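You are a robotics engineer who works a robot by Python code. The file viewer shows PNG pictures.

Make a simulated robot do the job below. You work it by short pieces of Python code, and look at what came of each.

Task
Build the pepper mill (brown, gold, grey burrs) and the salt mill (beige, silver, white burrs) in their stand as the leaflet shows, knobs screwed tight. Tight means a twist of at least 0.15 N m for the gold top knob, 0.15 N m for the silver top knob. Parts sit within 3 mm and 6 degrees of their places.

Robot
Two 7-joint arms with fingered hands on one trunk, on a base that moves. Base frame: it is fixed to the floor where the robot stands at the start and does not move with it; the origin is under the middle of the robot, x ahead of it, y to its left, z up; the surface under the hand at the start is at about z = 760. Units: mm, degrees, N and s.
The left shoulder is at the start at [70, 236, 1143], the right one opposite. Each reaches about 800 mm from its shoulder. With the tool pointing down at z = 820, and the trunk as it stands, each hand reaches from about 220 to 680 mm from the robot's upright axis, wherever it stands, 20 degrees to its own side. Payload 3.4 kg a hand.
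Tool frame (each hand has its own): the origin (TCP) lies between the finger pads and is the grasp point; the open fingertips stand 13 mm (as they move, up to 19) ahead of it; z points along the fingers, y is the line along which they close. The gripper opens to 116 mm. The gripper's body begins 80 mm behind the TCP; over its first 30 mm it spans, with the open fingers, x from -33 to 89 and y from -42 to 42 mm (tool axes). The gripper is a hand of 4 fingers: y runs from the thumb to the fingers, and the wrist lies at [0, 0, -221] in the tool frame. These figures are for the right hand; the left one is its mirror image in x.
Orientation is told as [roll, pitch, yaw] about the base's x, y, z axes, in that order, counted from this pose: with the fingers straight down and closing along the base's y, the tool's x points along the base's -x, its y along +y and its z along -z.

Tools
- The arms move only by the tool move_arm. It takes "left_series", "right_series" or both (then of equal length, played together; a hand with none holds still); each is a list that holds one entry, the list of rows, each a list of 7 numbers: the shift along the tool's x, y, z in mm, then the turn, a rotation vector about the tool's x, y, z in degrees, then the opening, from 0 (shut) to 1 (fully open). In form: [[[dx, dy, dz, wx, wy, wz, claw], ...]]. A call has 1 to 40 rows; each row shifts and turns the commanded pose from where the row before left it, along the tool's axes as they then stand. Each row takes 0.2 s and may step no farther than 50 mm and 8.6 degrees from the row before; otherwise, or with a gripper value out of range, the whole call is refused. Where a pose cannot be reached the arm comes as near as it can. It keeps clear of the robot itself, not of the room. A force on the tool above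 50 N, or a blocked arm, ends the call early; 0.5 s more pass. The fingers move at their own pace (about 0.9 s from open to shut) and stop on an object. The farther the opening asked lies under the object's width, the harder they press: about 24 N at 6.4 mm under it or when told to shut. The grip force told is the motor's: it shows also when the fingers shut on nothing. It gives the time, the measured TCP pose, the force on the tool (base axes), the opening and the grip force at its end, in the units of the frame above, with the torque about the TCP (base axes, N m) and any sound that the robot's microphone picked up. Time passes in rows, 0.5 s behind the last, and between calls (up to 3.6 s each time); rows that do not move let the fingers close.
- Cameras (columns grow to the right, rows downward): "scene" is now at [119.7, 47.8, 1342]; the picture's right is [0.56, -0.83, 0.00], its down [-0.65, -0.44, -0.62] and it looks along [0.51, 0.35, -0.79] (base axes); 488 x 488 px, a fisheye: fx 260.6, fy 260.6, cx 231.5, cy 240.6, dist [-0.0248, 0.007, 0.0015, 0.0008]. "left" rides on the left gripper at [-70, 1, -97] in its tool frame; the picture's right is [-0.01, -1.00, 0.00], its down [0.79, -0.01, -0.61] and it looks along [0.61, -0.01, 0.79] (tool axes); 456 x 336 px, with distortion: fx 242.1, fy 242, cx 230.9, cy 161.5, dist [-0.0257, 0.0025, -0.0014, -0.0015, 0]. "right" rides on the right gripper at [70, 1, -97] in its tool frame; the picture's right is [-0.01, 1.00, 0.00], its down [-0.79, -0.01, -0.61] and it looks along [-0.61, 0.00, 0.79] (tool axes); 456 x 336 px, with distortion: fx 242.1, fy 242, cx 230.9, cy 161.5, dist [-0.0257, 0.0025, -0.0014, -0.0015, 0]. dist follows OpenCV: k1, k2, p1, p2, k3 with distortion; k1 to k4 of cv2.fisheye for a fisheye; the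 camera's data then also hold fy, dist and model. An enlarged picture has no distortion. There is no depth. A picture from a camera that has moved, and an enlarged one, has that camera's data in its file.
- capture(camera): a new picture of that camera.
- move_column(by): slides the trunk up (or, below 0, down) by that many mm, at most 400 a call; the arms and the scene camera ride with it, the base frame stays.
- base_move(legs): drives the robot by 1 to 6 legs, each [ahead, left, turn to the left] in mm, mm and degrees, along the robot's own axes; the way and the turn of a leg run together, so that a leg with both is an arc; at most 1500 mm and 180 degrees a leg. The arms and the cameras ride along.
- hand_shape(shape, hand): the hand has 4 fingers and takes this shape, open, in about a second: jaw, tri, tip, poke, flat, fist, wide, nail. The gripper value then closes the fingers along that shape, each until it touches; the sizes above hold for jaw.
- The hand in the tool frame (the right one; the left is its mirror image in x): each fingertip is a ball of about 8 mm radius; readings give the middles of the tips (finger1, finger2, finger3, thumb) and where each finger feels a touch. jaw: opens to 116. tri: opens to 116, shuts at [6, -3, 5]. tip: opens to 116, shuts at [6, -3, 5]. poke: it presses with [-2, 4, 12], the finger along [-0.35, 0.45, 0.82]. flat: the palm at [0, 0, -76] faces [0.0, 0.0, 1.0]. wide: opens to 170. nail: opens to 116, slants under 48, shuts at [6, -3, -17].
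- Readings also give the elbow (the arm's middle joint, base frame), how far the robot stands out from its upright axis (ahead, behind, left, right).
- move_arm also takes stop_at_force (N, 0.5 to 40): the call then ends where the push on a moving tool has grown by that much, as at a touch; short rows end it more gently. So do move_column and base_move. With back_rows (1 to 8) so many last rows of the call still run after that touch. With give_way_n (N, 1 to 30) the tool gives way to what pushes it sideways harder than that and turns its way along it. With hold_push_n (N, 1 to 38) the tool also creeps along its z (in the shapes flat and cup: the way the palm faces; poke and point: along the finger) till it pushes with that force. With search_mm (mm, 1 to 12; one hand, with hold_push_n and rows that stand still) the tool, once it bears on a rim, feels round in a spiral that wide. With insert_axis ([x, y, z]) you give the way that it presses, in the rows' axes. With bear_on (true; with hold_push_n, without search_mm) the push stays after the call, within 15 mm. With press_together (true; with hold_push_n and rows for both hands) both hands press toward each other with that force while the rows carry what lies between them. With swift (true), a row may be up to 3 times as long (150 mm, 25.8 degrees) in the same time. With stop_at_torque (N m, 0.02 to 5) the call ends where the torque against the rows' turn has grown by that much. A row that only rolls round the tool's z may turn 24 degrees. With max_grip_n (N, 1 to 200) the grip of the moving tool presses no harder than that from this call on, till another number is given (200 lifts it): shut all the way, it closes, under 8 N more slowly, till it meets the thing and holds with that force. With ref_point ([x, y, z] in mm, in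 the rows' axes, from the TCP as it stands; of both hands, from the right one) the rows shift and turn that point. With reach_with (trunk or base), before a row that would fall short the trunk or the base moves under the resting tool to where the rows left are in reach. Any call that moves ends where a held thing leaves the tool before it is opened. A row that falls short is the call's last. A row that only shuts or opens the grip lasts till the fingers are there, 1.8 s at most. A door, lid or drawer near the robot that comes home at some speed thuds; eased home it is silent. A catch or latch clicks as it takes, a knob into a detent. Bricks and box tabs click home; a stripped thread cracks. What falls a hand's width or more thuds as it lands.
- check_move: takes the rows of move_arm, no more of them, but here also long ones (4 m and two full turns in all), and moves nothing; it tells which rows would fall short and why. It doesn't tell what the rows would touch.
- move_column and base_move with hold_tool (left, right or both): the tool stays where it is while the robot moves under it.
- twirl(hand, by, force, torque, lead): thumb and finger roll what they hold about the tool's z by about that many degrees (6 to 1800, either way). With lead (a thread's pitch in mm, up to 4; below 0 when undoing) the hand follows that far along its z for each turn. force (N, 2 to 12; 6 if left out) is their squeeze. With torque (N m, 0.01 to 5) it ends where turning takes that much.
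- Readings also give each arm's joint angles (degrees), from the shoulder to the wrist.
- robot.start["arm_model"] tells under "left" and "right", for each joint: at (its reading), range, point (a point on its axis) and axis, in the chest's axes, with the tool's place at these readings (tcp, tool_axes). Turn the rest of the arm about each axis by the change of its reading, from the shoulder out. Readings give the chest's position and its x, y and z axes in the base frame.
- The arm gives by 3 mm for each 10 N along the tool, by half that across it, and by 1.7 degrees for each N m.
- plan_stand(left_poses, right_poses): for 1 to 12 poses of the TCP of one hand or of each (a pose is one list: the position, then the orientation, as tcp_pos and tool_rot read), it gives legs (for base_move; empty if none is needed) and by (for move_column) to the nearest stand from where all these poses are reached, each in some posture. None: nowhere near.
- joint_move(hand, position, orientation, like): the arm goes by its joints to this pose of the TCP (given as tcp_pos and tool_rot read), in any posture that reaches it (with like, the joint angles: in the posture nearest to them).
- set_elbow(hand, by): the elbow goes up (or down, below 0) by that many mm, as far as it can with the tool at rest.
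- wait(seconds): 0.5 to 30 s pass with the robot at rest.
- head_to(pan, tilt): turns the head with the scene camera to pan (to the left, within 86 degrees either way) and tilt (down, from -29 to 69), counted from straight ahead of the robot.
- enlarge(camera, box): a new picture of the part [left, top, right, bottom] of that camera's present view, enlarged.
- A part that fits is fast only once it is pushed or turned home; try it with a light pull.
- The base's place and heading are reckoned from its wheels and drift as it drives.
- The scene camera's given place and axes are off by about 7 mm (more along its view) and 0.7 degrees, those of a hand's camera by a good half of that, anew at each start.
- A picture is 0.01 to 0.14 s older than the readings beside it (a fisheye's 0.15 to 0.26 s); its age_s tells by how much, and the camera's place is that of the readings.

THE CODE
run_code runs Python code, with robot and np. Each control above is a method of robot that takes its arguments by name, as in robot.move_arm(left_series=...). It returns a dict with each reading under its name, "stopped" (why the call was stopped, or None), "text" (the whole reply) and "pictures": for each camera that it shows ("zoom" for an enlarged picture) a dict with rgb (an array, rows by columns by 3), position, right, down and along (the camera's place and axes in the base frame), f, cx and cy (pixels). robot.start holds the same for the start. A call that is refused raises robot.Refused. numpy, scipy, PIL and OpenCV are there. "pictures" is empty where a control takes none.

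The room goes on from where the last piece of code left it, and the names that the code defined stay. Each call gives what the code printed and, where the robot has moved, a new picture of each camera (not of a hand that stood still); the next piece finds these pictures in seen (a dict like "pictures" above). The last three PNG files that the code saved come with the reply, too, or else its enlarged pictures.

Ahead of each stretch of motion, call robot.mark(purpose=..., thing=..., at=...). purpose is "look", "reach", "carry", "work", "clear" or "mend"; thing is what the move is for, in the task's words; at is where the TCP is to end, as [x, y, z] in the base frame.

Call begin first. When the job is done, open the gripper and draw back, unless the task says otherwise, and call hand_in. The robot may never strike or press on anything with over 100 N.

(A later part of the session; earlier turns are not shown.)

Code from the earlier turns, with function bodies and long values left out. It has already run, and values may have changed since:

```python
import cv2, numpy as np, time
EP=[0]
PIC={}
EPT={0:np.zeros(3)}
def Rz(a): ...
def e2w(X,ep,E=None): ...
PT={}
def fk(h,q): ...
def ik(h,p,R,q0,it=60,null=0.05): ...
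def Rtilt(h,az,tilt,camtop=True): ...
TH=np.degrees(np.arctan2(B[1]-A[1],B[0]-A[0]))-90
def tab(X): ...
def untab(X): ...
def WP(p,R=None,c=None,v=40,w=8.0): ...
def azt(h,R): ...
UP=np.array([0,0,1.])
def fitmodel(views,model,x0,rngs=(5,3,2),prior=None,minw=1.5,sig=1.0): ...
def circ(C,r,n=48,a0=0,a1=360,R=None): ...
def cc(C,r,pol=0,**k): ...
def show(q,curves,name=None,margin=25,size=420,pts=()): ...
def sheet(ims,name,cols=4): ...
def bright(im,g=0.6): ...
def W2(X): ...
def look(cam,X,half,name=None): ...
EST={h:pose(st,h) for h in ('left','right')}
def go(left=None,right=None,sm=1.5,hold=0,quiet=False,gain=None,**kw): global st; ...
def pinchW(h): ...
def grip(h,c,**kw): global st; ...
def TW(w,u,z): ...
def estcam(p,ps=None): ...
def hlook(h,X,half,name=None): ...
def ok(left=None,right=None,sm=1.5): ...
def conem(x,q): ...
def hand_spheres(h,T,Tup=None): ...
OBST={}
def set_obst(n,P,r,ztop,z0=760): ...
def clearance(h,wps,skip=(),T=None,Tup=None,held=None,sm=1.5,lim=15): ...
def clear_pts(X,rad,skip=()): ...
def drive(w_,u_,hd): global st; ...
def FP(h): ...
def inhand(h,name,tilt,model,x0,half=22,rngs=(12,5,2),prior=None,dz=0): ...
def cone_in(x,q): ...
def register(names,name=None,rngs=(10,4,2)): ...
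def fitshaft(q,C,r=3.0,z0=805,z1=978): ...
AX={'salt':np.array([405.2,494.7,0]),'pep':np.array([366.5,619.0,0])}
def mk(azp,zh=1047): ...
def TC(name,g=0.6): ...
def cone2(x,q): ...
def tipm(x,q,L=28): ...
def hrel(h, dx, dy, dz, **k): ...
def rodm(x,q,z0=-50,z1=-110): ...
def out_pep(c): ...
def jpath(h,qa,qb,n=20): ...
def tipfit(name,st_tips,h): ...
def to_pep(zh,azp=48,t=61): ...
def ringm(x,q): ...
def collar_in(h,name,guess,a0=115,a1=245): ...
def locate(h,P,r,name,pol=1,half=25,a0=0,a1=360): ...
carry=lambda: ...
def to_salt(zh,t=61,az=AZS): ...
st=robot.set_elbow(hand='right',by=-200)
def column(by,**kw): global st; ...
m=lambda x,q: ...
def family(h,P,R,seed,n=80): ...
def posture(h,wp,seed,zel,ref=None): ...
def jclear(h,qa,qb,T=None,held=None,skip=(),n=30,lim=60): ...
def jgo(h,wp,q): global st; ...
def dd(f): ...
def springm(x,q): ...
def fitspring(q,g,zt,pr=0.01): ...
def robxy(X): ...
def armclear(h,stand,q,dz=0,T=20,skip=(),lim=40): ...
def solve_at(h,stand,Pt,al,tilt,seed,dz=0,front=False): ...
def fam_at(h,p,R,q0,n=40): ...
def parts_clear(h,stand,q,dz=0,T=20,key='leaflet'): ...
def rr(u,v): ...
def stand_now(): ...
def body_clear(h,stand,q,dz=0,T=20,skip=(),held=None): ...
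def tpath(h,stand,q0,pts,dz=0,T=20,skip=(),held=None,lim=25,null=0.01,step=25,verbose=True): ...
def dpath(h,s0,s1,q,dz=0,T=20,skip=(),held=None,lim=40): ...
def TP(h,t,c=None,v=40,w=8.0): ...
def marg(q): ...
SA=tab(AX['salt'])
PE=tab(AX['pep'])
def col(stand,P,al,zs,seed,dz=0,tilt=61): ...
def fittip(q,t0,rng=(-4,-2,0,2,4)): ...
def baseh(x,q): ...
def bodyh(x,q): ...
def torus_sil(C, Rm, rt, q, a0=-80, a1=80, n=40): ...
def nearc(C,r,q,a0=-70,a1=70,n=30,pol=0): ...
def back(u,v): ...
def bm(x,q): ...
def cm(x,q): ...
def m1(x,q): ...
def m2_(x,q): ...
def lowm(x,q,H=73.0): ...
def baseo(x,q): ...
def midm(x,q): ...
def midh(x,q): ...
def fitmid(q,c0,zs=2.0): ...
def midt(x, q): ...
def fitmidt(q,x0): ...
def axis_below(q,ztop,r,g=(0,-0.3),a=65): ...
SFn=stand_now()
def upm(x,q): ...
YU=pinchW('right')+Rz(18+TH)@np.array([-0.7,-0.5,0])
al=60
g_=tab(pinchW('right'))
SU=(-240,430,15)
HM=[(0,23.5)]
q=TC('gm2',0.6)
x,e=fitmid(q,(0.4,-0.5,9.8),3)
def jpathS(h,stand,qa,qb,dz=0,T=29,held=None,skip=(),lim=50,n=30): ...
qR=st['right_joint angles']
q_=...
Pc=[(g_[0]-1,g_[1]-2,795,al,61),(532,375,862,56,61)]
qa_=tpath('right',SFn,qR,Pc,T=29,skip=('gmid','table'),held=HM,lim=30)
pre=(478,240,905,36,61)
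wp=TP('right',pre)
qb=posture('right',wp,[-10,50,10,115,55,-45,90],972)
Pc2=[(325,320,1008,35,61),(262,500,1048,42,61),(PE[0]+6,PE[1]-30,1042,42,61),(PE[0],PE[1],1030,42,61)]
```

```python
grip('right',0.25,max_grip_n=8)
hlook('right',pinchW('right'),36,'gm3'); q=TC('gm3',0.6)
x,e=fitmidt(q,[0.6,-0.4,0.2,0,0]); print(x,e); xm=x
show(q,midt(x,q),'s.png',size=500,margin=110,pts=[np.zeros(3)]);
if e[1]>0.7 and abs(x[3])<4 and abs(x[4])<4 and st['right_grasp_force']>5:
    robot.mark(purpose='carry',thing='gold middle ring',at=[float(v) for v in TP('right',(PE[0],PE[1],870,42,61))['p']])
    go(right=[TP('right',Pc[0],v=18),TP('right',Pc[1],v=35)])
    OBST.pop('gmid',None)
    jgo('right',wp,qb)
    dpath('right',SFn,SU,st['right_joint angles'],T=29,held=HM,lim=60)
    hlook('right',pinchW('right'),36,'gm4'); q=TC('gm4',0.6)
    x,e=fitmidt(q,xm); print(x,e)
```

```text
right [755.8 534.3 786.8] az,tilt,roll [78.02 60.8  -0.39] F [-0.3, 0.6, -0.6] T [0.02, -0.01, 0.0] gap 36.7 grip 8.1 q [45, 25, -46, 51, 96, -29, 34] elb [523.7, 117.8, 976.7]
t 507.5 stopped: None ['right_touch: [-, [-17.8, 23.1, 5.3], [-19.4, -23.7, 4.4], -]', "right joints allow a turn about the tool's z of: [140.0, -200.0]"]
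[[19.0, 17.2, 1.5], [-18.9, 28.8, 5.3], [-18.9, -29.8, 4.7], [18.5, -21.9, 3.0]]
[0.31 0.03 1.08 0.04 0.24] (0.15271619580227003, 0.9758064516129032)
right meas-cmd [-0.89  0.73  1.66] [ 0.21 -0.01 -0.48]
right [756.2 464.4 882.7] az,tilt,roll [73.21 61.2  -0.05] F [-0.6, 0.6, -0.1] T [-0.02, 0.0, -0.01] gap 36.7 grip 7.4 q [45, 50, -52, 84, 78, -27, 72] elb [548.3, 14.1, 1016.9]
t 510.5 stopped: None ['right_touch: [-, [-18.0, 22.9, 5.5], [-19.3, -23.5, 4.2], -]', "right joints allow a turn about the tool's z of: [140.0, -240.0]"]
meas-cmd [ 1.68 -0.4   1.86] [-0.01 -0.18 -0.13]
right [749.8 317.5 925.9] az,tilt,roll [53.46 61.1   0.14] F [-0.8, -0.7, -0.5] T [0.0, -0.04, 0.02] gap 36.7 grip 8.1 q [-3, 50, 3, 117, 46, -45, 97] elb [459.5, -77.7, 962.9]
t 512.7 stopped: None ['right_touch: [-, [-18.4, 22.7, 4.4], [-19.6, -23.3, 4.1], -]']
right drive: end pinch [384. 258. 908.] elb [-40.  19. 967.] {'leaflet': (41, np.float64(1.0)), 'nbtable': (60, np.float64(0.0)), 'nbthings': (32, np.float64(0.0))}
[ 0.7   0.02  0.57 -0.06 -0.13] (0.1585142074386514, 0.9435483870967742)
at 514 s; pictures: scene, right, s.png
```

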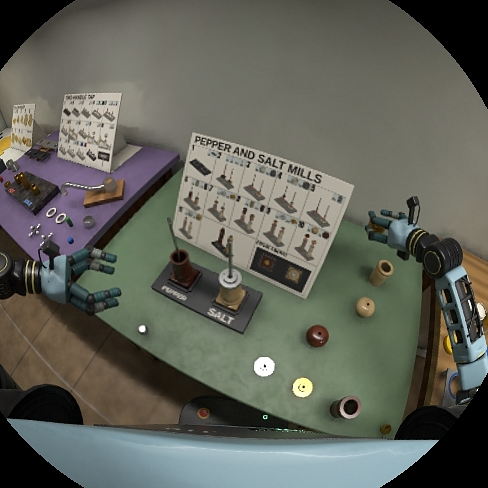

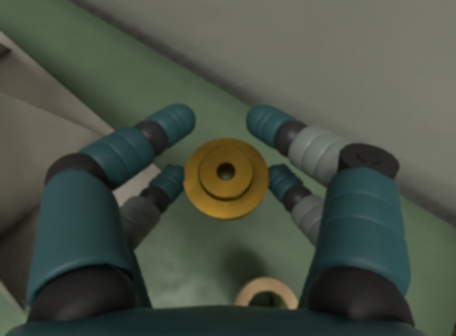

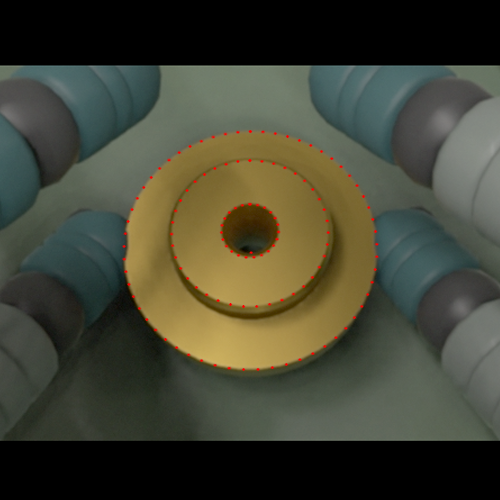

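```python
xm=x.copy()
drive(*SU)
register(['stop','gtop','bhead','bup','yhead'])
SUn=stand_now(); print(SUn)
Pc2=[(325,315,1008,35,61),(262,500,1048,42,61),(PE[0]+6,PE[1]-30,1040,42,61),(PE[0],PE[1],1022,42,61)]
wr=[TP('right',Pc2[0],v=40),TP('right',Pc2[1],v=40),TP('right',Pc2[2],v=35),TP('right',Pc2[3],v=15)]
d=clearance('right',wr,T=29,Tup=20,held=HM,lim=30)
if d>4:
    go(right=wr)
    hlook('right',pinchW('right')-40*UP,50,'gm5'); q=TC('gm5',0.6)
    x,e=fitmidt(q,xm); print(x,e); xm=x
    xa,e=axis_below(q,866.2,21.5,a=75); print(xa,e)
    show(q,midt(x,q)+[cc(xa,21.5)],'s2.png',size=900,margin=60,pts=[np.zeros(3)]);
```

```text
leg [-42.253202102574974, 115.87644537571148, -7.032809358273035] -> [  2.4 277.7  32.6] None
left [156.7 671.9 949.6] az,tilt,roll [-32.44  60.9   -0.15] F [0.6, -0.2, -0.1] T [-0.03, -0.01, -0.02] gap 57.5 grip 0.1 q [66, 115, -90, 133, 153, -41, -2] elb [-276.4, 685.1, 1179.3]
right [655.3 307.  924. ] az,tilt,roll [46.6 60.9 -0. ] F [0.4, 0.0, -1.4] T [-0.01, -0.06, 0.05] gap 36.7 grip 8.4 q [-3, 50, 3, 117, 46, -45, 97] elb [319.4, -52.0, 966.0]
t 521.2 stopped: None ['right_touch: [-, [-18.1, 23.0, 5.8], [-19.0, -24.3, 4.3], -]']
epoch 7 [-3.21  1.67 -0.62] {'stop': [-0.0, -0.1], 'gtop': [0.0, -0.0], 'bhead': [0.1, 0.1], 'bup': [0.0, 0.1], 'yhead': [-0.1, -0.0]}
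(np.float64(-237.9834071452466), np.float64(431.5128621589162), np.float64(14.84226059725033))
right clearance {'pepshaft': (5.5, 16.0)} of 16
right meas-cmd [-2.7  -1.2  -1.34] [-0.12  0.18  0.02]
right [ 362.7  624.3 1039.7] az,tilt,roll [59.83 60.8  -0.1 ] F [0.6, -0.3, -0.5] T [0.04, 0.03, 0.01] gap 36.6 grip 7.8 q [50, 5, -58, 117, 8, -88, 134] elb [372.3, 230.8, 973.4]
t 528.5 stopped: None ['right_touch: [-, [-18.1, 23.1, 5.2], [-18.8, -24.4, 2.6], -]', "right joints allow a turn about the tool's z of: [60.0, -360.0]"]
[ 0.77 -0.16  0.62  0.14  0.54] (0.3336713906367822, 0.9112903225806451)
[   2.13   -3.28 -155.12] (0.11981830454315238, 0.975)
at 530 s; pictures: scene, right, left, s2.png
```

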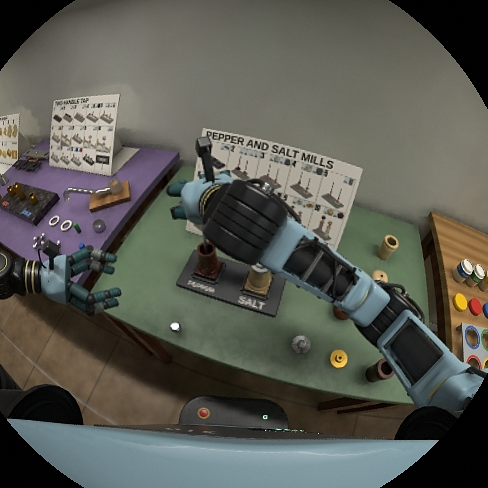

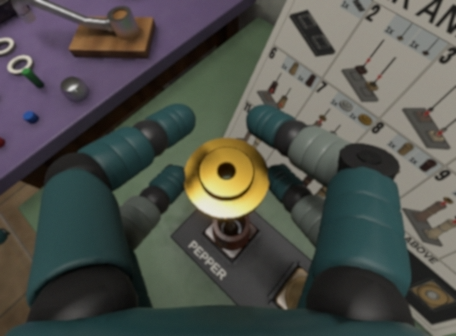

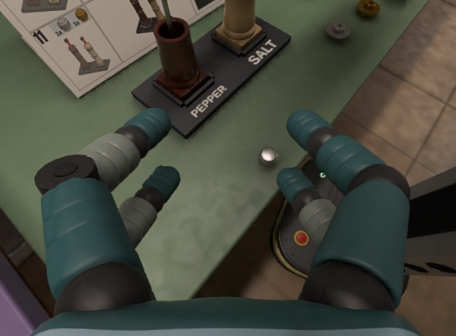

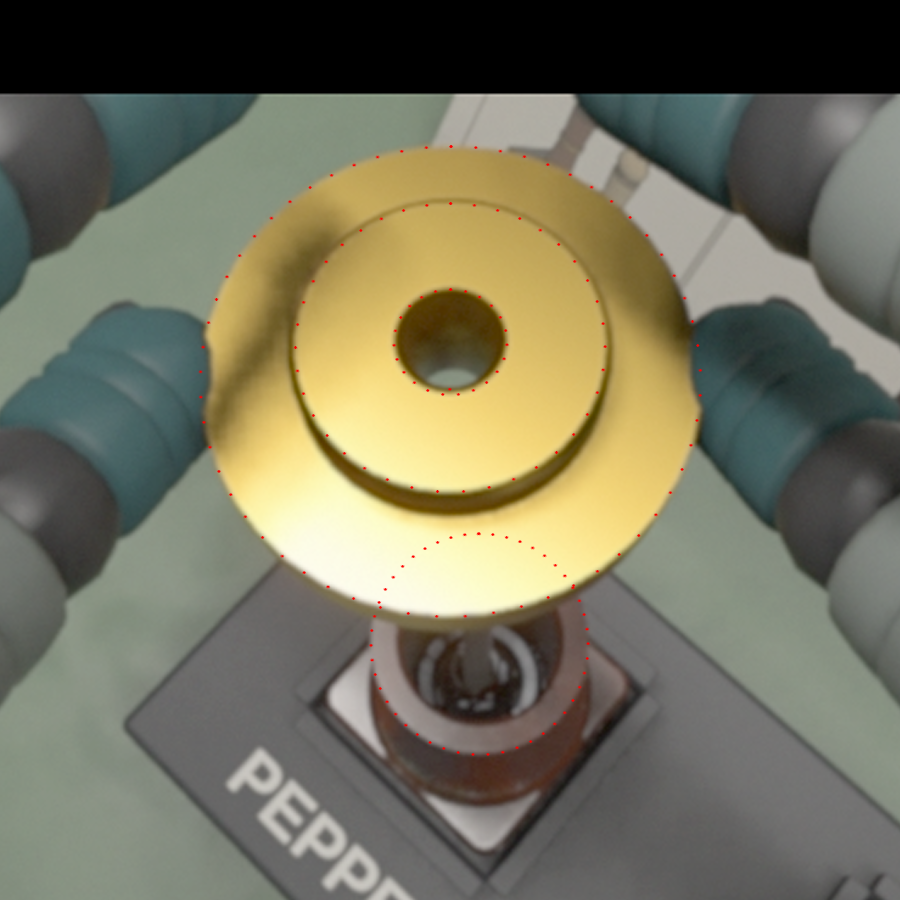

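```python
d=xa[:2]-xm[:2]; z=pinchW('right')[2]
go(right=[hrel('right',d[0],d[1]+0.2,-7,v=10),hrel('right',d[0],d[1]+0.2,1006-z,v=10)])
print(pinchW('right'))
hlook('right',pinchW('right')-40*UP,50,'gm6'); q=TC('gm6',0.6)
x,e=fitmidt(q,xm); print(x,e); xm=x
xa,e=axis_below(q,866.2,21.5,a=70); print(xa,e)
d=xa[:2]-xm[:2]; print(d)
show(q,midt(x,q)+[cc(xa,21.5)],'s2.png',size=700,margin=60,pts=[np.zeros(3)]);
if np.abs(d).max()<2 and e[1]>0.8:
    go(right=[hrel('right',d[0],d[1],-2,v=6),hrel('right',d[0],d[1],-14,v=6),hrel('right',d[0],d[1],-32,v=12)],stop_at_force=2)
    print(pinchW('right'))
    hlook('right',pinchW('right')-20*UP,50,'gm7'); q=TC('gm7',0.6)
    x,e=fitmidt(q,xm); print(x,e)
    xa,e=axis_below(q,866.2,21.5,a=55); print(xa,e)
    show(q,midt(x,q)+[cc(xa,21.5)],'s3.png',size=700,margin=60,pts=[np.zeros(3)]);
```

```text
right meas-cmd [ 1.24 -0.4   0.37] [0.07 0.13 0.18]
right [ 368.5  624.2 1025.4] az,tilt,roll [60.06 60.9  -0.19] F [-0.4, -0.3, -0.4] T [0.01, -0.02, -0.01] gap 36.6 grip 8.0 q [48, 7, -58, 117, 7, -86, 134] elb [372.2, 219.6, 965.1]
t 532.9 stopped: None ['right_touch: [-, [-18.4, 22.9, 4.9], [-19.2, -23.5, 3.6], -]', "right joints allow a turn about the tool's z of: [60.0, -360.0]"]
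[ 368.62  617.96 1006.09]
[ 0.76 -0.14  0.61  0.24  0.55] (0.29006534396264194, 0.9193548387096774)
[   0.69    0.51 -139.88] (0.09775463466565519, 0.975)
[-0.07  0.65]
right meas-cmd [-0.58 -0.86 -0.73] [0.06 0.09 0.04]
right [366.4 623.9 992.4] az,tilt,roll [59.96 60.9  -0.19] F [0.3, -0.1, -0.8] T [-0.01, 0.02, -0.02] gap 36.6 grip 7.9 q [45, 9, -61, 117, 4, -81, 136] elb [369.5, 207.8, 957.8]
t 537.0 stopped: None ['right_touch: [-, [-18.5, 22.8, 4.7], [-18.0, -24.4, 2.9], -]', "right joints allow a turn about the tool's z of: [60.0, -320.0]"]
[367.87 618.02 973.91]
[ 0.72 -0.1   0.64 -0.22  0.58] (0.29843311250675775, 0.8225806451612904)
[   0.41    0.15 -107.7 ] (0.05735695874072196, 1.0)
at 538 s; pictures: scene, right, s2.png, s3.png
```

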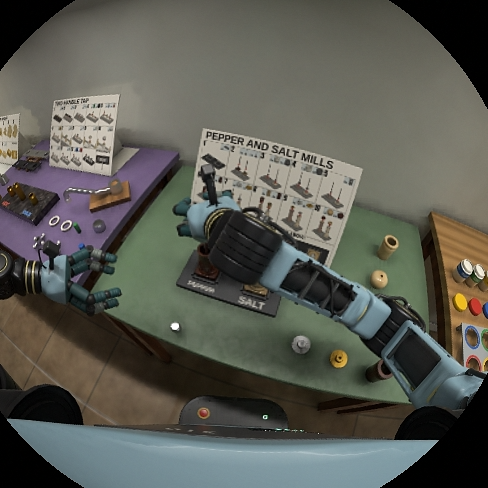

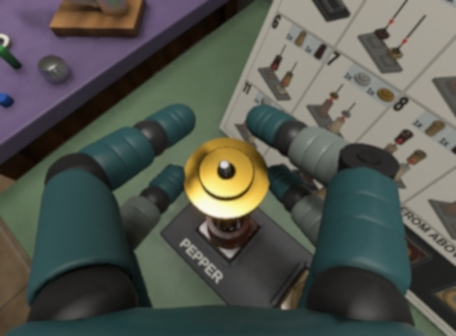

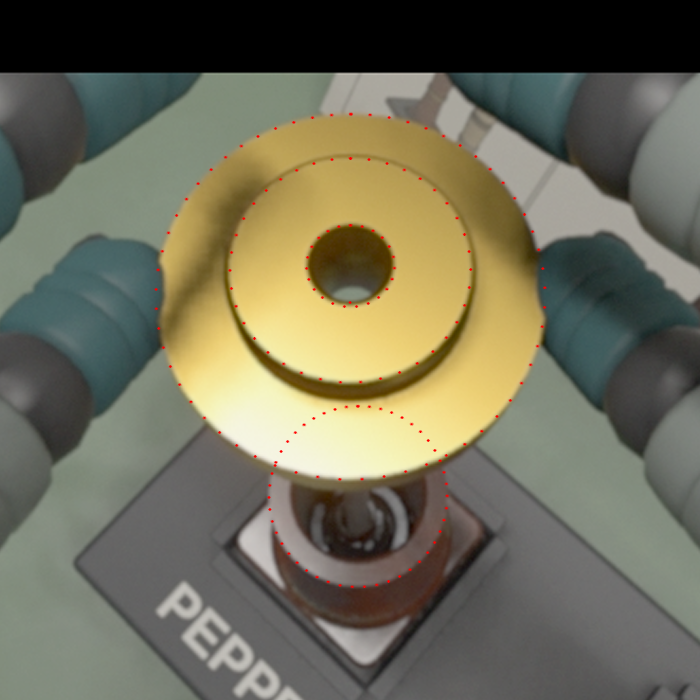

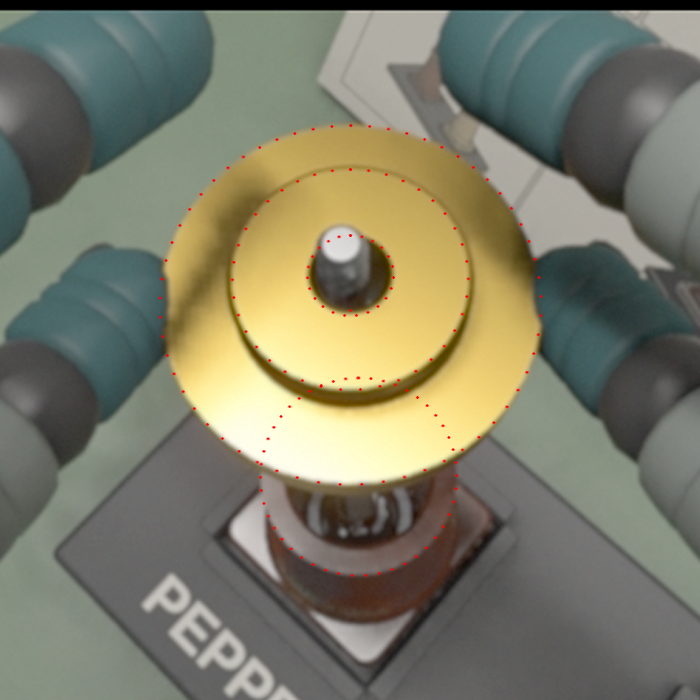

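```python
z=pinchW('right')[2]
go(right=[hrel('right',-0.2,0.4,881-z,v=25),hrel('right',-0.2,0.4,866.3-z,v=6)],stop_at_force=3)
print(pinchW('right'))
hlook('right',pinchW('right')-20*UP,50,'gm8'); q=TC('gm8',0.6)
x,e=fitmidt(q,xm); zz=x[2]+pinchW('right')[2]; print(x,e,'disc mid z',zz)
if zz<872:
    robot.mark(purpose='clear',thing='gold middle ring',at=[float(v) for v in EST['right'][0]+40*UP])
    grip('right',0.5)
    hlook('right',pinchW('right')-20*UP,50,'gm9'); q=TC('gm9',0.6)
    x,e=fitmidt(q,x); print(x,e,'disc mid z',x[2]+pinchW('right')[2])
    set_obst('pepmid',AX['pep'],23.5,874)
zl=look('left',AX['pep']+845*UP,45,'gm10')
zl=dict(zl); zl['rgb']=bright(zl['rgb'],0.6)
sheet([show(q,midt(x,q),size=650,margin=140),show(zl,[circ(AX['pep']+866.2*UP,23.5,n=24),circ(AX['pep']+801*UP,24,n=24)],size=650,margin=40)],'s.png',2)
```

```text
right meas-cmd [-0.59  1.52 -0.  ] [0.04 0.07 0.13]
right [365.8 626.1 888.7] az,tilt,roll [60.06 60.9  -0.19] F [0.1, 1.3, 0.7] T [0.02, 0.01, -0.01] gap 36.6 grip 8.5 q [35, 14, -68, 110, -7, -67, 142] elb [351.6, 169.4, 924.5]
t 545.5 stopped: stopped in row 8 (right hand): the force on the tool changed by as much as was asked; the commanded pose now lies on the row's line, as far along as the tool got ['right_touch: [-, [-18.3, 22.7, 4.6], [-18.8, -23.2, 3.0], -]', "right joints allow a turn about the tool's z of: [60.0, -280.0]", "stopped in row 8 (right hand): the force on the tool changed by as much as was asked; the commanded pose now lies on the row's line, as far along as the tool got"]
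[367.28 618.44 869.67]
[ 0.59 -0.21  1.14  0.02  0.48] (0.2671548546309221, 0.8584070796460177) disc mid z 870.8117513422119
right [365.8 626.2 888.5] az,tilt,roll [60.06 60.9  -0.19] F [-0.2, 0.2, 0.1] T [0.0, -0.01, -0.01] gap 57.4 grip 0.1 q [35, 14, -68, 110, -7, -67, 142] elb [350.0, 168.6, 923.8]
t 547.7 stopped: None ["right joints allow a turn about the tool's z of: [60.0, -280.0]"]
[[19.6, 37.2, 5.0], [-19.6, 37.4, 5.6], [-19.1, -36.1, 4.6], [19.2, -37.7, 5.5]]
[ 0.57 -0.26  1.34 -0.27  0.29] (0.13132955626021117, 0.9196428571428571) disc mid z 871.0077248489868
at 548 s; pictures: scene, right, s.png
```

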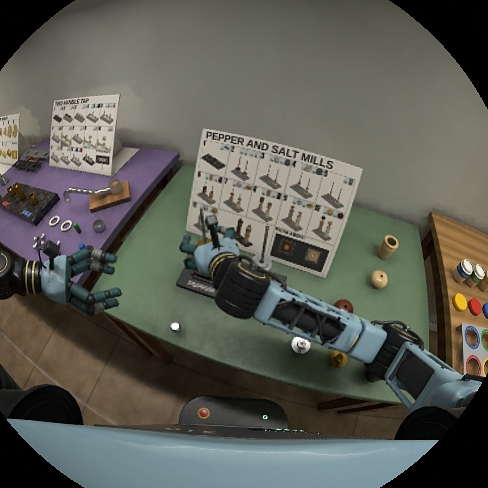

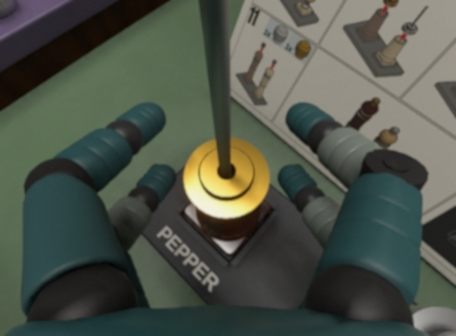

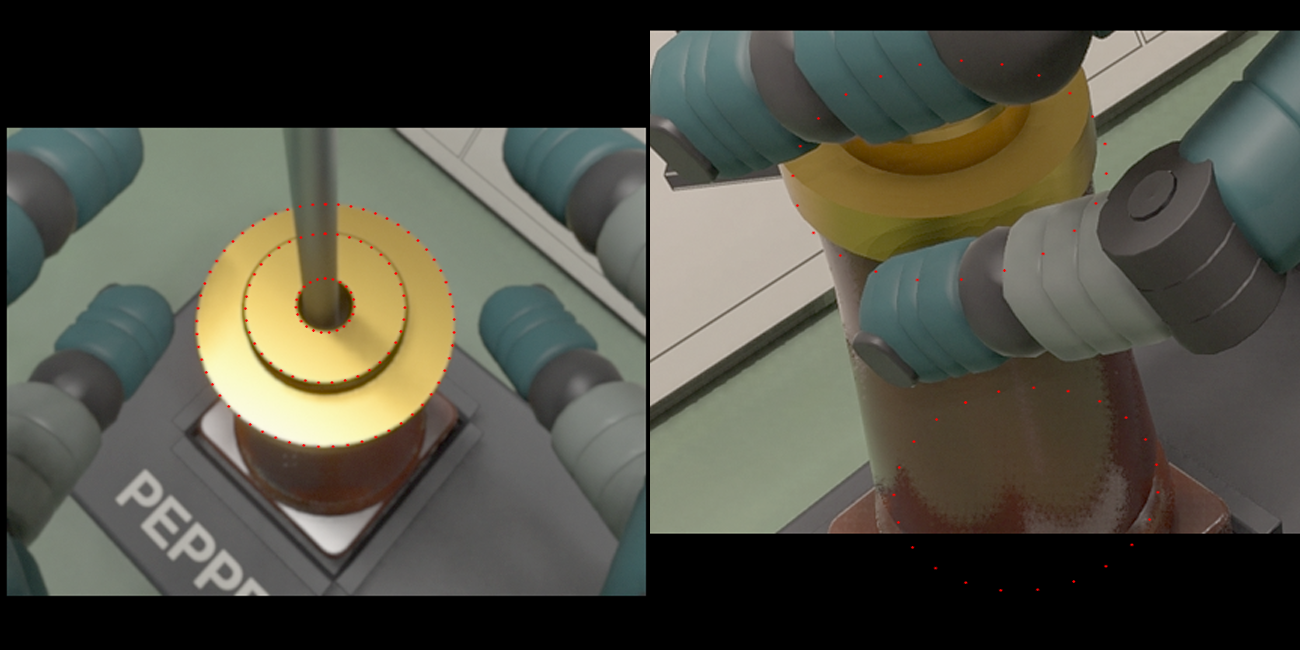

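```python
CEN=np.array([0,0,5.0])
def azU(R):
    z=R[:,2]; x=R[:,0]; t=np.degrees(np.arccos(np.clip(-z[2],-1,1)))
    if t>25: return azt('right',R)[0],t
    return np.degrees(np.arctan2(x[1],x[0])),t
def UW(P,al,c=None,v=40,w=8.0,tilt=0,ref=CEN):
    """table pose -> waypoint; P world point of the tool point ref"""
    R=Rtilt('right',al+TH-EPT[EP[0]][2],tilt)
    return WP(W2(np.asarray(P,float))-R@ref,R,c,v,w)
def UT(t,c=None,v=40,w=8.0,ref=CEN): return UW(TW(*t[:3]),t[3],c,v,w,t[4] if len(t)>4 else 0,ref)
def refW(ref=CEN): p,R=EST['right']; return e2w(p+R@ref,EP[0])
def upath(stand,q0,pts,dz=0,T=34,skip=(),held=None,lim=25,null=0.01,ref=CEN,verbose=True):
    h='right'; w_,u_,hd=stand; q=np.array(q0,float); best={}
    p,R,_,_=fk(h,q); P=Rz(hd)@(p+R@ref)+[w_,u_,1143+dz]; a=azU(R); cur=np.r_[P,a[0]+hd,a[1]]
    Rw=Rz(hd+TH); c=untab([w_,u_,1143+dz]); H=hand_spheres(h,T)
    for j,t in enumerate(pts):
        t=np.array(list(t)+[0]*(5-len(t)),float)
        if j==0: cur[3]+=360*round((t[3]-cur[3])/360)
        n=int(max(np.linalg.norm(t[:3]-cur[:3])/20,np.abs(t[3:]-cur[3:]).max()/5))+1; emax=0; mm=99
        for k in range(1,n+1):
            x=cur+(t-cur)*k/n
            R=Rtilt(h,x[3]-hd,x[4]); p=(x[:3]-[w_,u_,1143+dz])@Rz(hd)-R@ref
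            q,e,pp=ik(h,p,R,q,it=25,null=null); emax=max(emax,e); mm=min(mm,marg(q))
            X=np.vstack([p+H[:,:3]@R.T,np.linspace(pp[3],pp[5],7),np.linspace(pp[1],pp[3],6)]); rad=np.r_[H[:,3],(60,50,45,45,45,45,45),[60]*6]
            if held: X=np.vstack([X]+[p+R@ref+[0,0,z] for z,r in held]); rad=np.r_[rad,[r for z,r in held]]
            for kk,d in clear_pts(X@Rw.T+c,rad,skip).items():
                if d<best.get(kk,(1e9,))[0]: best[kk]=(d,j-1+k/n)
        cur=t
        if verbose: print('  ',t.round().astype(int).tolist(),q.round().astype(int).tolist(),'err',round(emax),'marg',round(mm),'elb',tab(Rw@pp[3]+c).round().astype(int).tolist())
    if verbose: print('   clear',{k:(round(float(d)),round(j,1)) for k,(d,j) in best.items() if d<lim})
    return q
qR=st['right_joint angles']; print(tab(refW()))
Y_=tab(YU); BU=tab(PT['bup'])
q=upath(SUn,qR,[(195,635,910,42,61),(205,625,1030,45,55),(270,490,1035,50,35),(380,270,960,58,12),(Y_[0],Y_[1],865,62,0),(Y_[0],Y_[1],811,62,0)],skip=('pepspring',))
q=upath(SUn,q,[(Y_[0],Y_[1],931,62,0),(330,330,1030,75,0),(SA[0]+15,SA[1]-30,1068,90,0),(SA[0],SA[1],1055,90),(SA[0],SA[1],926,90),(SA[0],SA[1],1015,90),(150,380,980,80),(BU[0],BU[1],870,70),(BU[0],BU[1],811,70),(BU[0],BU[1],860,70),(110,400,1030,90),(PE[0]-15,PE[1]-30,1068,100),(PE[0],PE[1],1055,100),(PE[0],PE[1],926,100)],dz=120,skip=('yup','bup'))
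```

```text
[217.67 654.19 886.27]
   [195, 635, 910, 42, 61] [33, 15, -67, 118, -7, -72, 140] err 0 marg 26 elb [52, 214, 922]
   [205, 625, 1030, 45, 55] [45, 7, -51, 122, 14, -93, 126] err 0 marg 22 elb [90, 263, 961]
   [270, 490, 1035, 50, 35] [51, 22, -31, 117, 49, -107, 109] err 0 marg 8 elb [121, 191, 1000]
   [380, 270, 960, 58, 12] [59, 46, -36, 84, 68, -105, 70] err 0 marg 9 elb [115, 87, 1060]
   [434, 169, 865, 62, 0] [67, 41, -50, 48, 61, -96, 43] err 0 marg 11 elb [134, 117, 1074]
   [434, 169, 811, 62, 0] [64, 38, -52, 43, 61, -89, 41] err 0 marg 21 elb [133, 126, 1058]
   clear {'yup': (5, 5.0), 'saltshaft': (24, 1.8), 'pepshaft': (19, 0.6), 'peplow': (14, -0.5), 'pepmid': (8, -0.5), 'leaflet': (24, 2.8)}
   [434, 169, 931, 62, 0] [64, 38, -52, 43, 61, -89, 41] err 0 marg 26 elb [133, 126, 1178]
   [330, 330, 1030, 75, 0] [65, 42, -56, 88, 70, -105, 68] err 0 marg 10 elb [129, 112, 1185]
   [226, 489, 1068, 90, 0] [77, 23, -69, 95, 79, -107, 82] err 0 marg 8 elb [158, 203, 1212]
   [211, 519, 1055, 90, 0] [77, 19, -72, 93, 78, -104, 85] err 0 marg 10 elb [158, 226, 1213]
   [211, 519, 926, 90, 0] [69, 19, -84, 88, 70, -89, 83] err 0 marg 13 elb [147, 221, 1170]
   [211, 519, 1015, 90, 0] [78, 20, -80, 92, 79, -97, 85] err 0 marg 18 elb [158, 220, 1212]
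   [150, 380, 980, 80, 0] [73, 51, -84, 126, 77, -91, 99] err 0 marg 18 elb [118, 77, 1209]
   [63, 180, 870, 70, 0] [51, 97, -98, 142, 54, -60, 89] err 6 marg 2 elb [-49, -49, 1263]
   [63, 180, 811, 70, 0] [46, 88, -101, 132, 45, -54, 94] err 0 marg 5 elb [-20, -39, 1233]
   [63, 180, 860, 70, 0] [48, 96, -96, 140, 52, -59, 90] err 0 marg 4 elb [-43, -48, 1259]
   [110, 400, 1030, 90, 0] [75, 46, -77, 132, 84, -99, 99] err 27 marg 2 elb [131, 99, 1214]
   [195, 619, 1068, 100, 0] [90, -1, -84, 70, 88, -96, 76] err 0 marg 16 elb [144, 320, 1265]
   [210, 649, 1055, 100, 0] [89, -9, -85, 55, 87, -94, 69] err 0 marg 14 elb [126, 356, 1263]
   [210, 649, 926, 100, 0] [77, -12, -93, 49, 81, -81, 67] err 0 marg 11 elb [114, 364, 1203]
   clear {'saltshaft': (13, 4.0), 'pepshaft': (13, 13.0)}
at 548 s; pictures: none, as the robot has not moved
```

```python
P1=[(195,635,910,42,61),(205,622,1032,45,58),(268,480,1040,48,48),(365,270,960,56,25),(Y_[0]-4,Y_[1]+6,862,62,0),(Y_[0],Y_[1],850,62,0)]
q=upath(SUn,qR,P1+[(Y_[0],Y_[1],811,62,0)],skip=('pepspring',))
GT=tab(PT['gtop']); ST=tab(PT['stop']); BH=tab(PT['bhead']); YH=tab(PT['yhead'])
DZ=170
q=upath(SUn,q,[(Y_[0],Y_[1],811+DZ,62,0),(320,350,1045,75,0),(SA[0]+15,SA[1]-30,1068,90,0),(SA[0],SA[1],1055,90),(SA[0],SA[1],926,90),(SA[0],SA[1],1015,90),(165,370,965,85),(BU[0]+5,BU[1]+5,860,80),(BU[0],BU[1],811,80),(BU[0]+5,BU[1]+5,860,80),(135,420,1010,90),(PE[0]-35,PE[1]-50,1068,100),(PE[0],PE[1],1055,100),(PE[0],PE[1],926,100),(PE[0],PE[1],1015,100),(130,520,990,95),(ST[0],ST[1],800,90),(ST[0],ST[1],769,90),(140,450,980,90),(SA[0],SA[1],1020,90),(SA[0],SA[1],945,90),(SA[0],SA[1],1015,90),(GT[0],GT[1],800,85),(GT[0],GT[1],769,85),(YH[0],YH[1],778,70),(BH[0],BH[1],778,80),(43,47+19,772,90),(39,664+19,772,110)],dz=DZ,skip=('yup','bup'))
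```

```text
[195, 635, 910, 42, 61] [33, 15, -67, 118, -7, -72, 140] err 0 marg 26 elb [52, 214, 922]
   [205, 622, 1032, 45, 58] [43, 8, -52, 124, 12, -91, 127] err 0 marg 20 elb [87, 254, 956]
   [268, 480, 1040, 48, 48] [41, 28, -27, 128, 43, -95, 111] err 0 marg 15 elb [93, 153, 972]
   [365, 270, 960, 56, 25] [42, 52, -20, 97, 71, -95, 72] err 0 marg 17 elb [76, 53, 1029]
   [430, 175, 862, 62, 0] [64, 40, -44, 51, 57, -98, 43] err 0 marg 16 elb [132, 118, 1063]
   [434, 169, 850, 62, 0] [64, 39, -45, 47, 56, -96, 41] err 0 marg 19 elb [133, 122, 1063]
   [434, 169, 811, 62, 0] [62, 37, -46, 43, 56, -90, 40] err 0 marg 22 elb [132, 130, 1052]
   clear {'yup': (5, 6.0), 'saltshaft': (22, 0.7), 'pepshaft': (18, 0.6), 'peplow': (14, -0.5), 'pepmid': (8, -0.5)}
   [434, 169, 981, 62, 0] [62, 37, -46, 43, 56, -90, 40] err 0 marg 25 elb [132, 130, 1222]
   [320, 350, 1045, 75, 0] [59, 38, -53, 89, 65, -104, 69] err 0 marg 11 elb [125, 125, 1208]
   [226, 489, 1068, 90, 0] [67, 23, -66, 95, 70, -106, 80] err 0 marg 9 elb [147, 203, 1222]
   [211, 519, 1055, 90, 0] [68, 18, -70, 92, 69, -103, 83] err 0 marg 11 elb [147, 227, 1222]
   [211, 519, 926, 90, 0] [60, 17, -81, 84, 62, -87, 79] err 0 marg 14 elb [130, 226, 1183]
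   [211, 519, 1015, 90, 0] [68, 19, -77, 91, 70, -96, 83] err 0 marg 19 elb [147, 221, 1220]
   [165, 370, 965, 85, 0] [60, 51, -81, 120, 67, -87, 88] err 0 marg 20 elb [102, 73, 1220]
   [68, 185, 860, 80, 0] [39, 87, -93, 131, 46, -55, 84] err 0 marg 11 elb [-17, -37, 1277]
   [63, 180, 811, 80, 0] [34, 80, -95, 123, 41, -50, 87] err 0 marg 15 elb [-5, -27, 1250]
   [68, 185, 860, 80, 0] [37, 87, -91, 131, 46, -55, 84] err 0 marg 13 elb [-17, -37, 1277]
   [135, 420, 1010, 90, 0] [62, 41, -77, 123, 69, -96, 93] err 0 marg 8 elb [123, 116, 1213]
   [175, 599, 1068, 100, 0] [79, 4, -80, 81, 78, -97, 80] err 0 marg 17 elb [147, 297, 1264]
   [210, 649, 1055, 100, 0] [81, -10, -83, 55, 78, -92, 69] err 0 marg 13 elb [123, 357, 1276]
   [210, 649, 926, 100, 0] [69, -15, -90, 41, 73, -78, 62] err 0 marg 8 elb [95, 375, 1222]
   [210, 649, 1015, 100, 0] [78, -10, -86, 53, 76, -88, 68] err 0 marg 10 elb [119, 359, 1259]
   [130, 520, 990, 95, 0] [73, 21, -91, 105, 73, -88, 94] err 0 marg 18 elb [152, 217, 1236]
   [94, 379, 800, 90, 0] [53, 41, -105, 108, 48, -65, 95] err 0 marg 29 elb [98, 111, 1171]
   [94, 379, 769, 90, 0] [50, 38, -105, 101, 46, -62, 94] err 0 marg 39 elb [92, 121, 1157]
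   [140, 450, 980, 90, 0] [68, 35, -88, 115, 70, -88, 95] err 0 marg 27 elb [139, 146, 1225]
   [211, 519, 1020, 90, 0] [76, 20, -85, 91, 77, -90, 85] err 0 marg 25 elb [156, 219, 1250]
   [211, 519, 945, 90, 0] [70, 19, -90, 86, 71, -82, 83] err 0 marg 27 elb [147, 225, 1221]
   [211, 519, 1015, 90, 0] [76, 20, -86, 91, 77, -89, 85] err 0 marg 26 elb [156, 219, 1252]
   [82, 282, 800, 85, 0] [48, 60, -104, 117, 42, -59, 93] err 0 marg 26 elb [56, 32, 1199]
   [82, 282, 769, 85, 0] [44, 56, -104, 110, 40, -56, 93] err 0 marg 30 elb [56, 43, 1183]
   [326, 194, 778, 70, 0] [52, 44, -88, 56, 80, -55, 49] err 0 marg 36 elb [98, 98, 1182]
   [206, 294, 778, 80, 0] [49, 49, -93, 90, 59, -58, 76] err 0 marg 54 elb [82, 77, 1178]
   [43, 66, 772, 90, 0] [28, 88, -99, 109, 44, -28, 65] err 0 marg 34 elb [-28, -41, 1275]
   [39, 683, 772, 110, 0] [39, -21, -88, 28, 42, -67, 63] err 120 marg 2 elb [7, 379, 1124]
   clear {'stop': (-11, 26.5), 'gtop': (-15, 23.2), 'bhead': (-26, 24.8), 'yhead': (-26, 24.2), 'sknob': (7, 27.0), 'gknob': (7, 25.9), 'saltshaft': (8, 18.5), 'pepshaft': (11, 14.2), 'table': (1, 17.0)}
at 548 s; pictures: none, as the robot has not moved
```

```python
def azE(): return azU(EST['right'][1])[0]
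def TU(name,g=0.7,ref=CEN):
    p=PIC[name]; R=p['est'][1]; R2=Rz(-azU(R)[0])@R
    q=estcam(dict(p,ep=0),(-R2@ref,R2)); q['rgb']=bright(q['rgb'],g); return q
def urel(dx,dy,dz,c=None,v=10,w=8.0,daz=0,ref=CEN,dR=None):
    p,R=EST['right']; az=azE(); R2=Rz(daz)@R
    if dR is not None: R2=Rz(az)@dR@Rz(-az)@R2
    return WP(p+R@ref+Rz(az)@np.array([dx,dy,dz],float)-R2@ref,R2,c,v,w)
def inU(X,ref=CEN): return (np.asarray(X)-refW(ref))@Rz(azE()+EPT[EP[0]][2])
P1=[(193,633,912,42,61),(203,620,1034,45,58),(268,480,1042,48,48),(365,270,962,56,25),(Y_[0]-4,Y_[1]+6,868,62,0),(Y_[0],Y_[1],850,62,0)]
wr=[UT(P1[0],0.5,v=22)]+[UT(t,0.46,v=42) for t in P1[1:-1]]+[UT(P1[-1],0.46,v=18)]
d=clearance('right',wr,skip=('pepspring',),lim=30)
if ok(right=wr) and d>3:
    robot.mark(purpose='reach',thing='beige upper body',at=[float(v) for v in UT((Y_[0],Y_[1],811,62,0))['p']])
    go(right=wr)
    hlook('right',YU-20*UP,50,'yu6'); q=TU('yu6',0.8)
    c0=inU(YU); print(c0)
    def upu(x,q):
        return [cc(x[:3],x[3],0,a0=80,a1=280,n=40), cc(np.array(x[:3])-1.3*UP,x[4],0,n=40), cc([x[5],x[6],x[2]-66],21.5,0,a0=-60,a1=60,n=24)]
    x,e=fitmodel([q],upu,[c0[0],c0[1],c0[2],24.85,15.68,c0[0],c0[1]],(25,12,4,2),prior=np.array([9,9,5,0.02,0.02,9,9])); print(x,e)
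    show(q,upu(x,q),'s.png',size=700,margin=90,pts=[np.zeros(3)]);
```

```text
right clearance {'pepmid': (4.5, 0.0), 'peplow': (5.6, 0.0), 'saltshaft': (19.8, 4.75), 'yup': (19.8, 21.0), 'pepshaft': (21.8, 4.5), 'saltmid': (29.0, 1.75)} of 21
21 rows: every row is in reach
right meas-cmd [-0.42  0.11  0.2 ] [ 0.    0.   -0.16]
right [721.9 232.8 855.2] az,tilt,roll [0. 0. 0.] F [0.1, 0.6, 0.0] T [0.05, 0.02, -0.04] gap 52.9 grip 0.1 q [61, 38, -37, 50, 51, -98, 41] elb [448.4, 96.6, 1053.1]
t 553.0 stopped: None ["right joints allow a turn about the tool's z of: [140.0, -210.0]"]
[ -0.02  -0.22 -24.5 ]
[  0.27   0.13 -25.74  24.85  15.68  -0.     0.17] (0.07113861156485349, 0.9903846153846154)
at 553 s; pictures: scene, right, s.png
```

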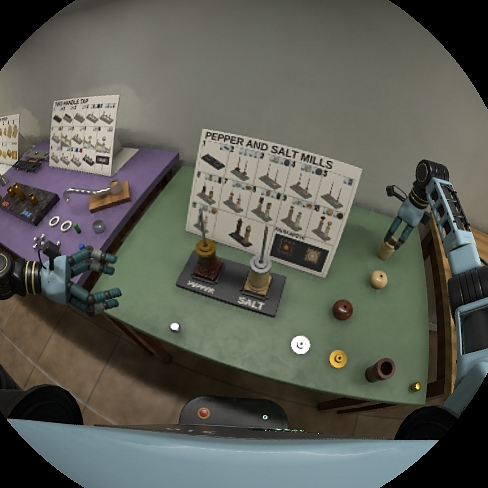

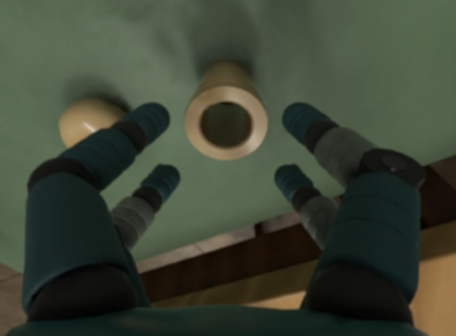

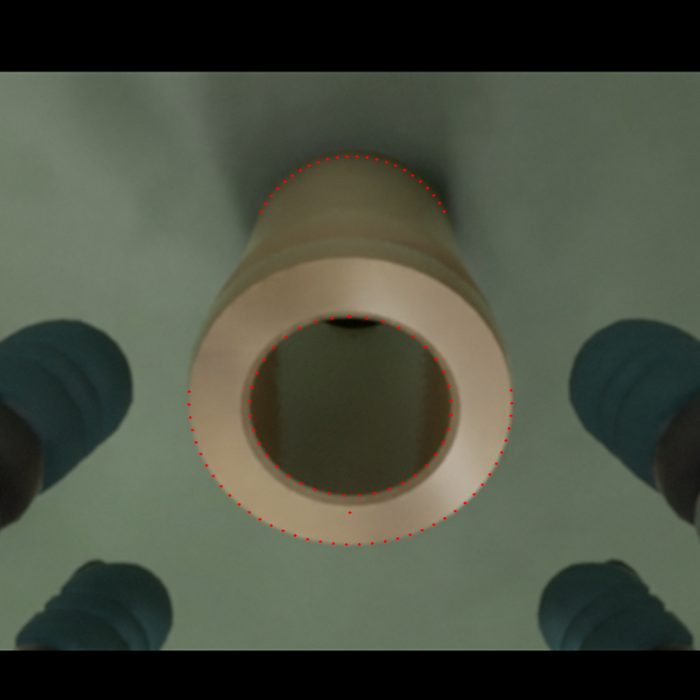

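```python
go(right=[urel(0.2,0.2,-25,v=22),urel(0.2,0.2,-40.7,v=14)])
hlook('right',refW()-10*UP,50,'yu7'); q=TU('yu7',0.8)
x,e=fitmodel([q],upu,[0,0,15,24.85,15.68,0,0],(25,12,4,2),prior=np.array([9,9,5,0.02,0.02,9,9])); print(x,e)
im1=show(q,upu(x,q),size=600,margin=90,pts=[np.zeros(3)])
if e[1]>0.7 and np.abs(x[:2]).max()<2.0:
    grip('right',0.12,max_grip_n=10)
    hlook('right',refW()-10*UP,50,'yu8'); q=TU('yu8',0.8)
    x,e=fitmodel([q],upu,x,(16,8,4,2),prior=np.array([9,9,5,0.02,0.02,9,9])); print(x,e)
sheet([im1,show(q,upu(x,q),size=600,margin=90,pts=[np.zeros(3)])],'s.png',2)
```

```text
right meas-cmd [ 1.25 -0.38  1.  ] [ 0.02  0.1  -0.08]
right [723.2 232.6 815.4] az,tilt,roll [169.6   0.1  -0.1] F [0.6, -0.2, -0.3] T [0.01, -0.01, 0.01] gap 52.9 grip 0.1 q [58, 36, -38, 46, 50, -93, 40] elb [445.0, 101.8, 1041.7]
t 554.1 stopped: None ["right joints allow a turn about the tool's z of: [140.0, -210.0]"]
[-0.19 -0.75 15.54 24.85 15.68 -0.56 -0.53] (0.157163828149676, 0.9134615384615384)
right [723.3 232.8 815.1] az,tilt,roll [169.6   0.1  -0.1] F [-0.6, 0.0, -0.4] T [0.01, 0.0, 0.0] gap 30.5 grip 9.6 q [58, 36, -38, 46, 50, -93, 40] elb [443.3, 104.0, 1037.8]
t 555.2 stopped: None ['right_touch: [[15.7, 18.9, 3.8], [-15.1, 17.9, 4.2], [-15.2, -18.8, 4.0], [16.1, -17.3, 3.9]]', "right joints allow a turn about the tool's z of: [140.0, -210.0]"]
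[[18.5, 22.9, 4.5], [-19.2, 22.5, 4.8], [-19.5, -22.5, 3.9], [19.0, -21.9, 3.7]]
[-0.74 -0.58 16.96 24.85 15.68 -0.33  0.02] (0.22056267344202207, 0.9423076923076923)
at 555 s; pictures: scene, right, s.png
```

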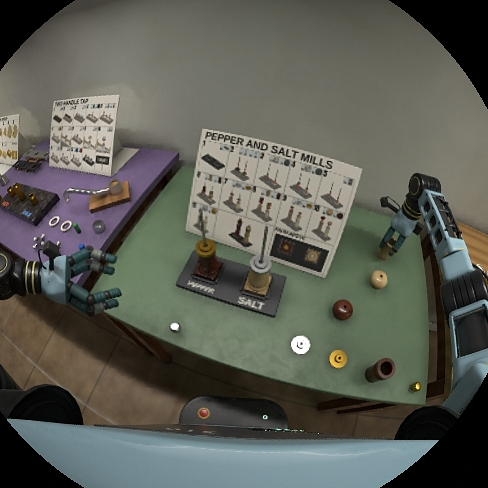

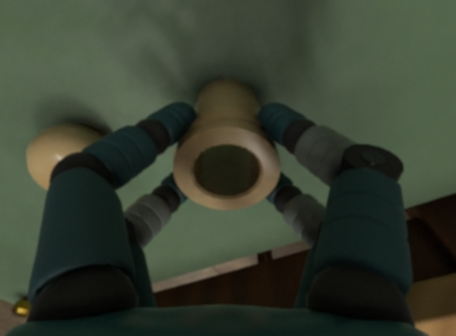

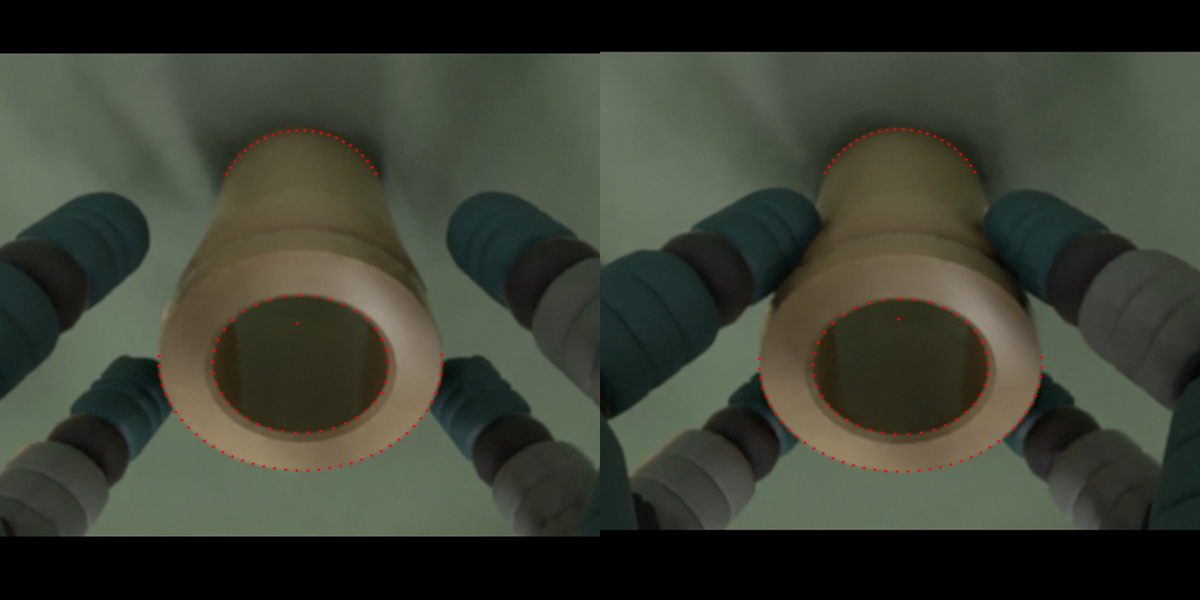

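```python
xb=x.copy()
robot.mark(purpose='carry',thing='beige upper body',at=[float(v) for v in UT((SA[0],SA[1],923,90,0))['p']])
column(150)
OBST.pop('yup',None)
DZ=st['chest position'][2]-1143; qR=st['right_joint angles']
Pc=[(320,345,1040,75,0),(SA[0]+15,SA[1]-32,1064,88,0),(SA[0],SA[1],1052,90,0)]
HU=[(5,25),(-15,23),(-30,22)]
upath(SUn,qR,Pc,dz=DZ,T=23,held=HU)
wr=[UT(Pc[0],v=40),UT(Pc[1],v=38),UT(Pc[2],v=15)]
if ok(right=wr):
    go(right=wr)
    hlook('right',refW()-60*UP,70,'yu9'); q=TU('yu9',0.8)
    x,e=fitmodel([q],upu,xb,(16,8,4,2),prior=np.array([9,9,5,0.02,0.02,9,9])); print(x,e)
    t0=inU(AX['salt']+874.2*UP); print(t0)
    show(q,upu(x,q)+[circ(t0,23.5,n=24)],'s.png',size=900,margin=60,pts=[np.zeros(3)]);
```

```text
chest [5.6, 275.7, 1291.4]
left [ 155.2  672.3 1098.2] az,tilt,roll [-32.33  60.9   -0.1 ] F [-0.2, 0.1, 0.5] T [-0.01, -0.01, 0.0] gap 57.5 grip 0.1 q [67, 115, -90, 134, 153, -41, -2] elb [-274.4, 685.5, 1328.1]
right [722.1 233.3 964.2] az,tilt,roll [169.6   0.1  -0.1] F [0.0, -0.4, 0.5] T [0.0, -0.01, 0.03] gap 30.5 grip 9.8 q [59, 37, -39, 46, 51, -92, 40] elb [444.3, 102.2, 1192.0]
t 557.7 stopped: None ['right_touch: [[14.7, 18.6, 4.2], [-14.9, 18.3, 3.9], [-15.0, -17.3, 4.5], [16.0, -17.1, 4.2]]']
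   [320, 345, 1040, 75, 0] [57, 37, -47, 89, 62, -109, 68] err 0 marg 6 elb [123, 129, 1180]
   [226, 487, 1064, 88, 0] [66, 22, -62, 95, 69, -110, 82] err 0 marg 5 elb [147, 207, 1199]
   [211, 519, 1052, 90, 0] [68, 17, -66, 93, 69, -107, 83] err 0 marg 7 elb [148, 231, 1201]
   clear {'saltshaft': (7, 2.0)}
15 rows: every row is in reach
right meas-cmd [-1.02  0.15 -1.8 ] [-0.22 -0.28 -0.06]
right [ 402.   497.6 1055.2] az,tilt,roll [-38.61   0.36   0.2 ] F [-0.3, 0.7, -0.2] T [0.02, 0.0, 0.0] gap 30.3 grip 9.8 q [75, 20, -74, 94, 76, -101, 86] elb [443.5, 194.2, 1225.2]
t 562.1 stopped: None ['right_touch: [[15.0, 18.9, 3.6], [-14.8, 18.5, 3.2], [-15.6, -18.7, 5.0], [14.3, -17.7, 3.9]]', "right joints allow a turn about the tool's z of: [90.0, -260.0]"]
[-0.63 -0.6  17.22 24.85 15.68  0.29 -0.71] (0.17709264630384508, 0.9523809523809523)
[  -0.21   -0.45 -176.9 ]
at 562 s; pictures: scene, right, left, s.png
```

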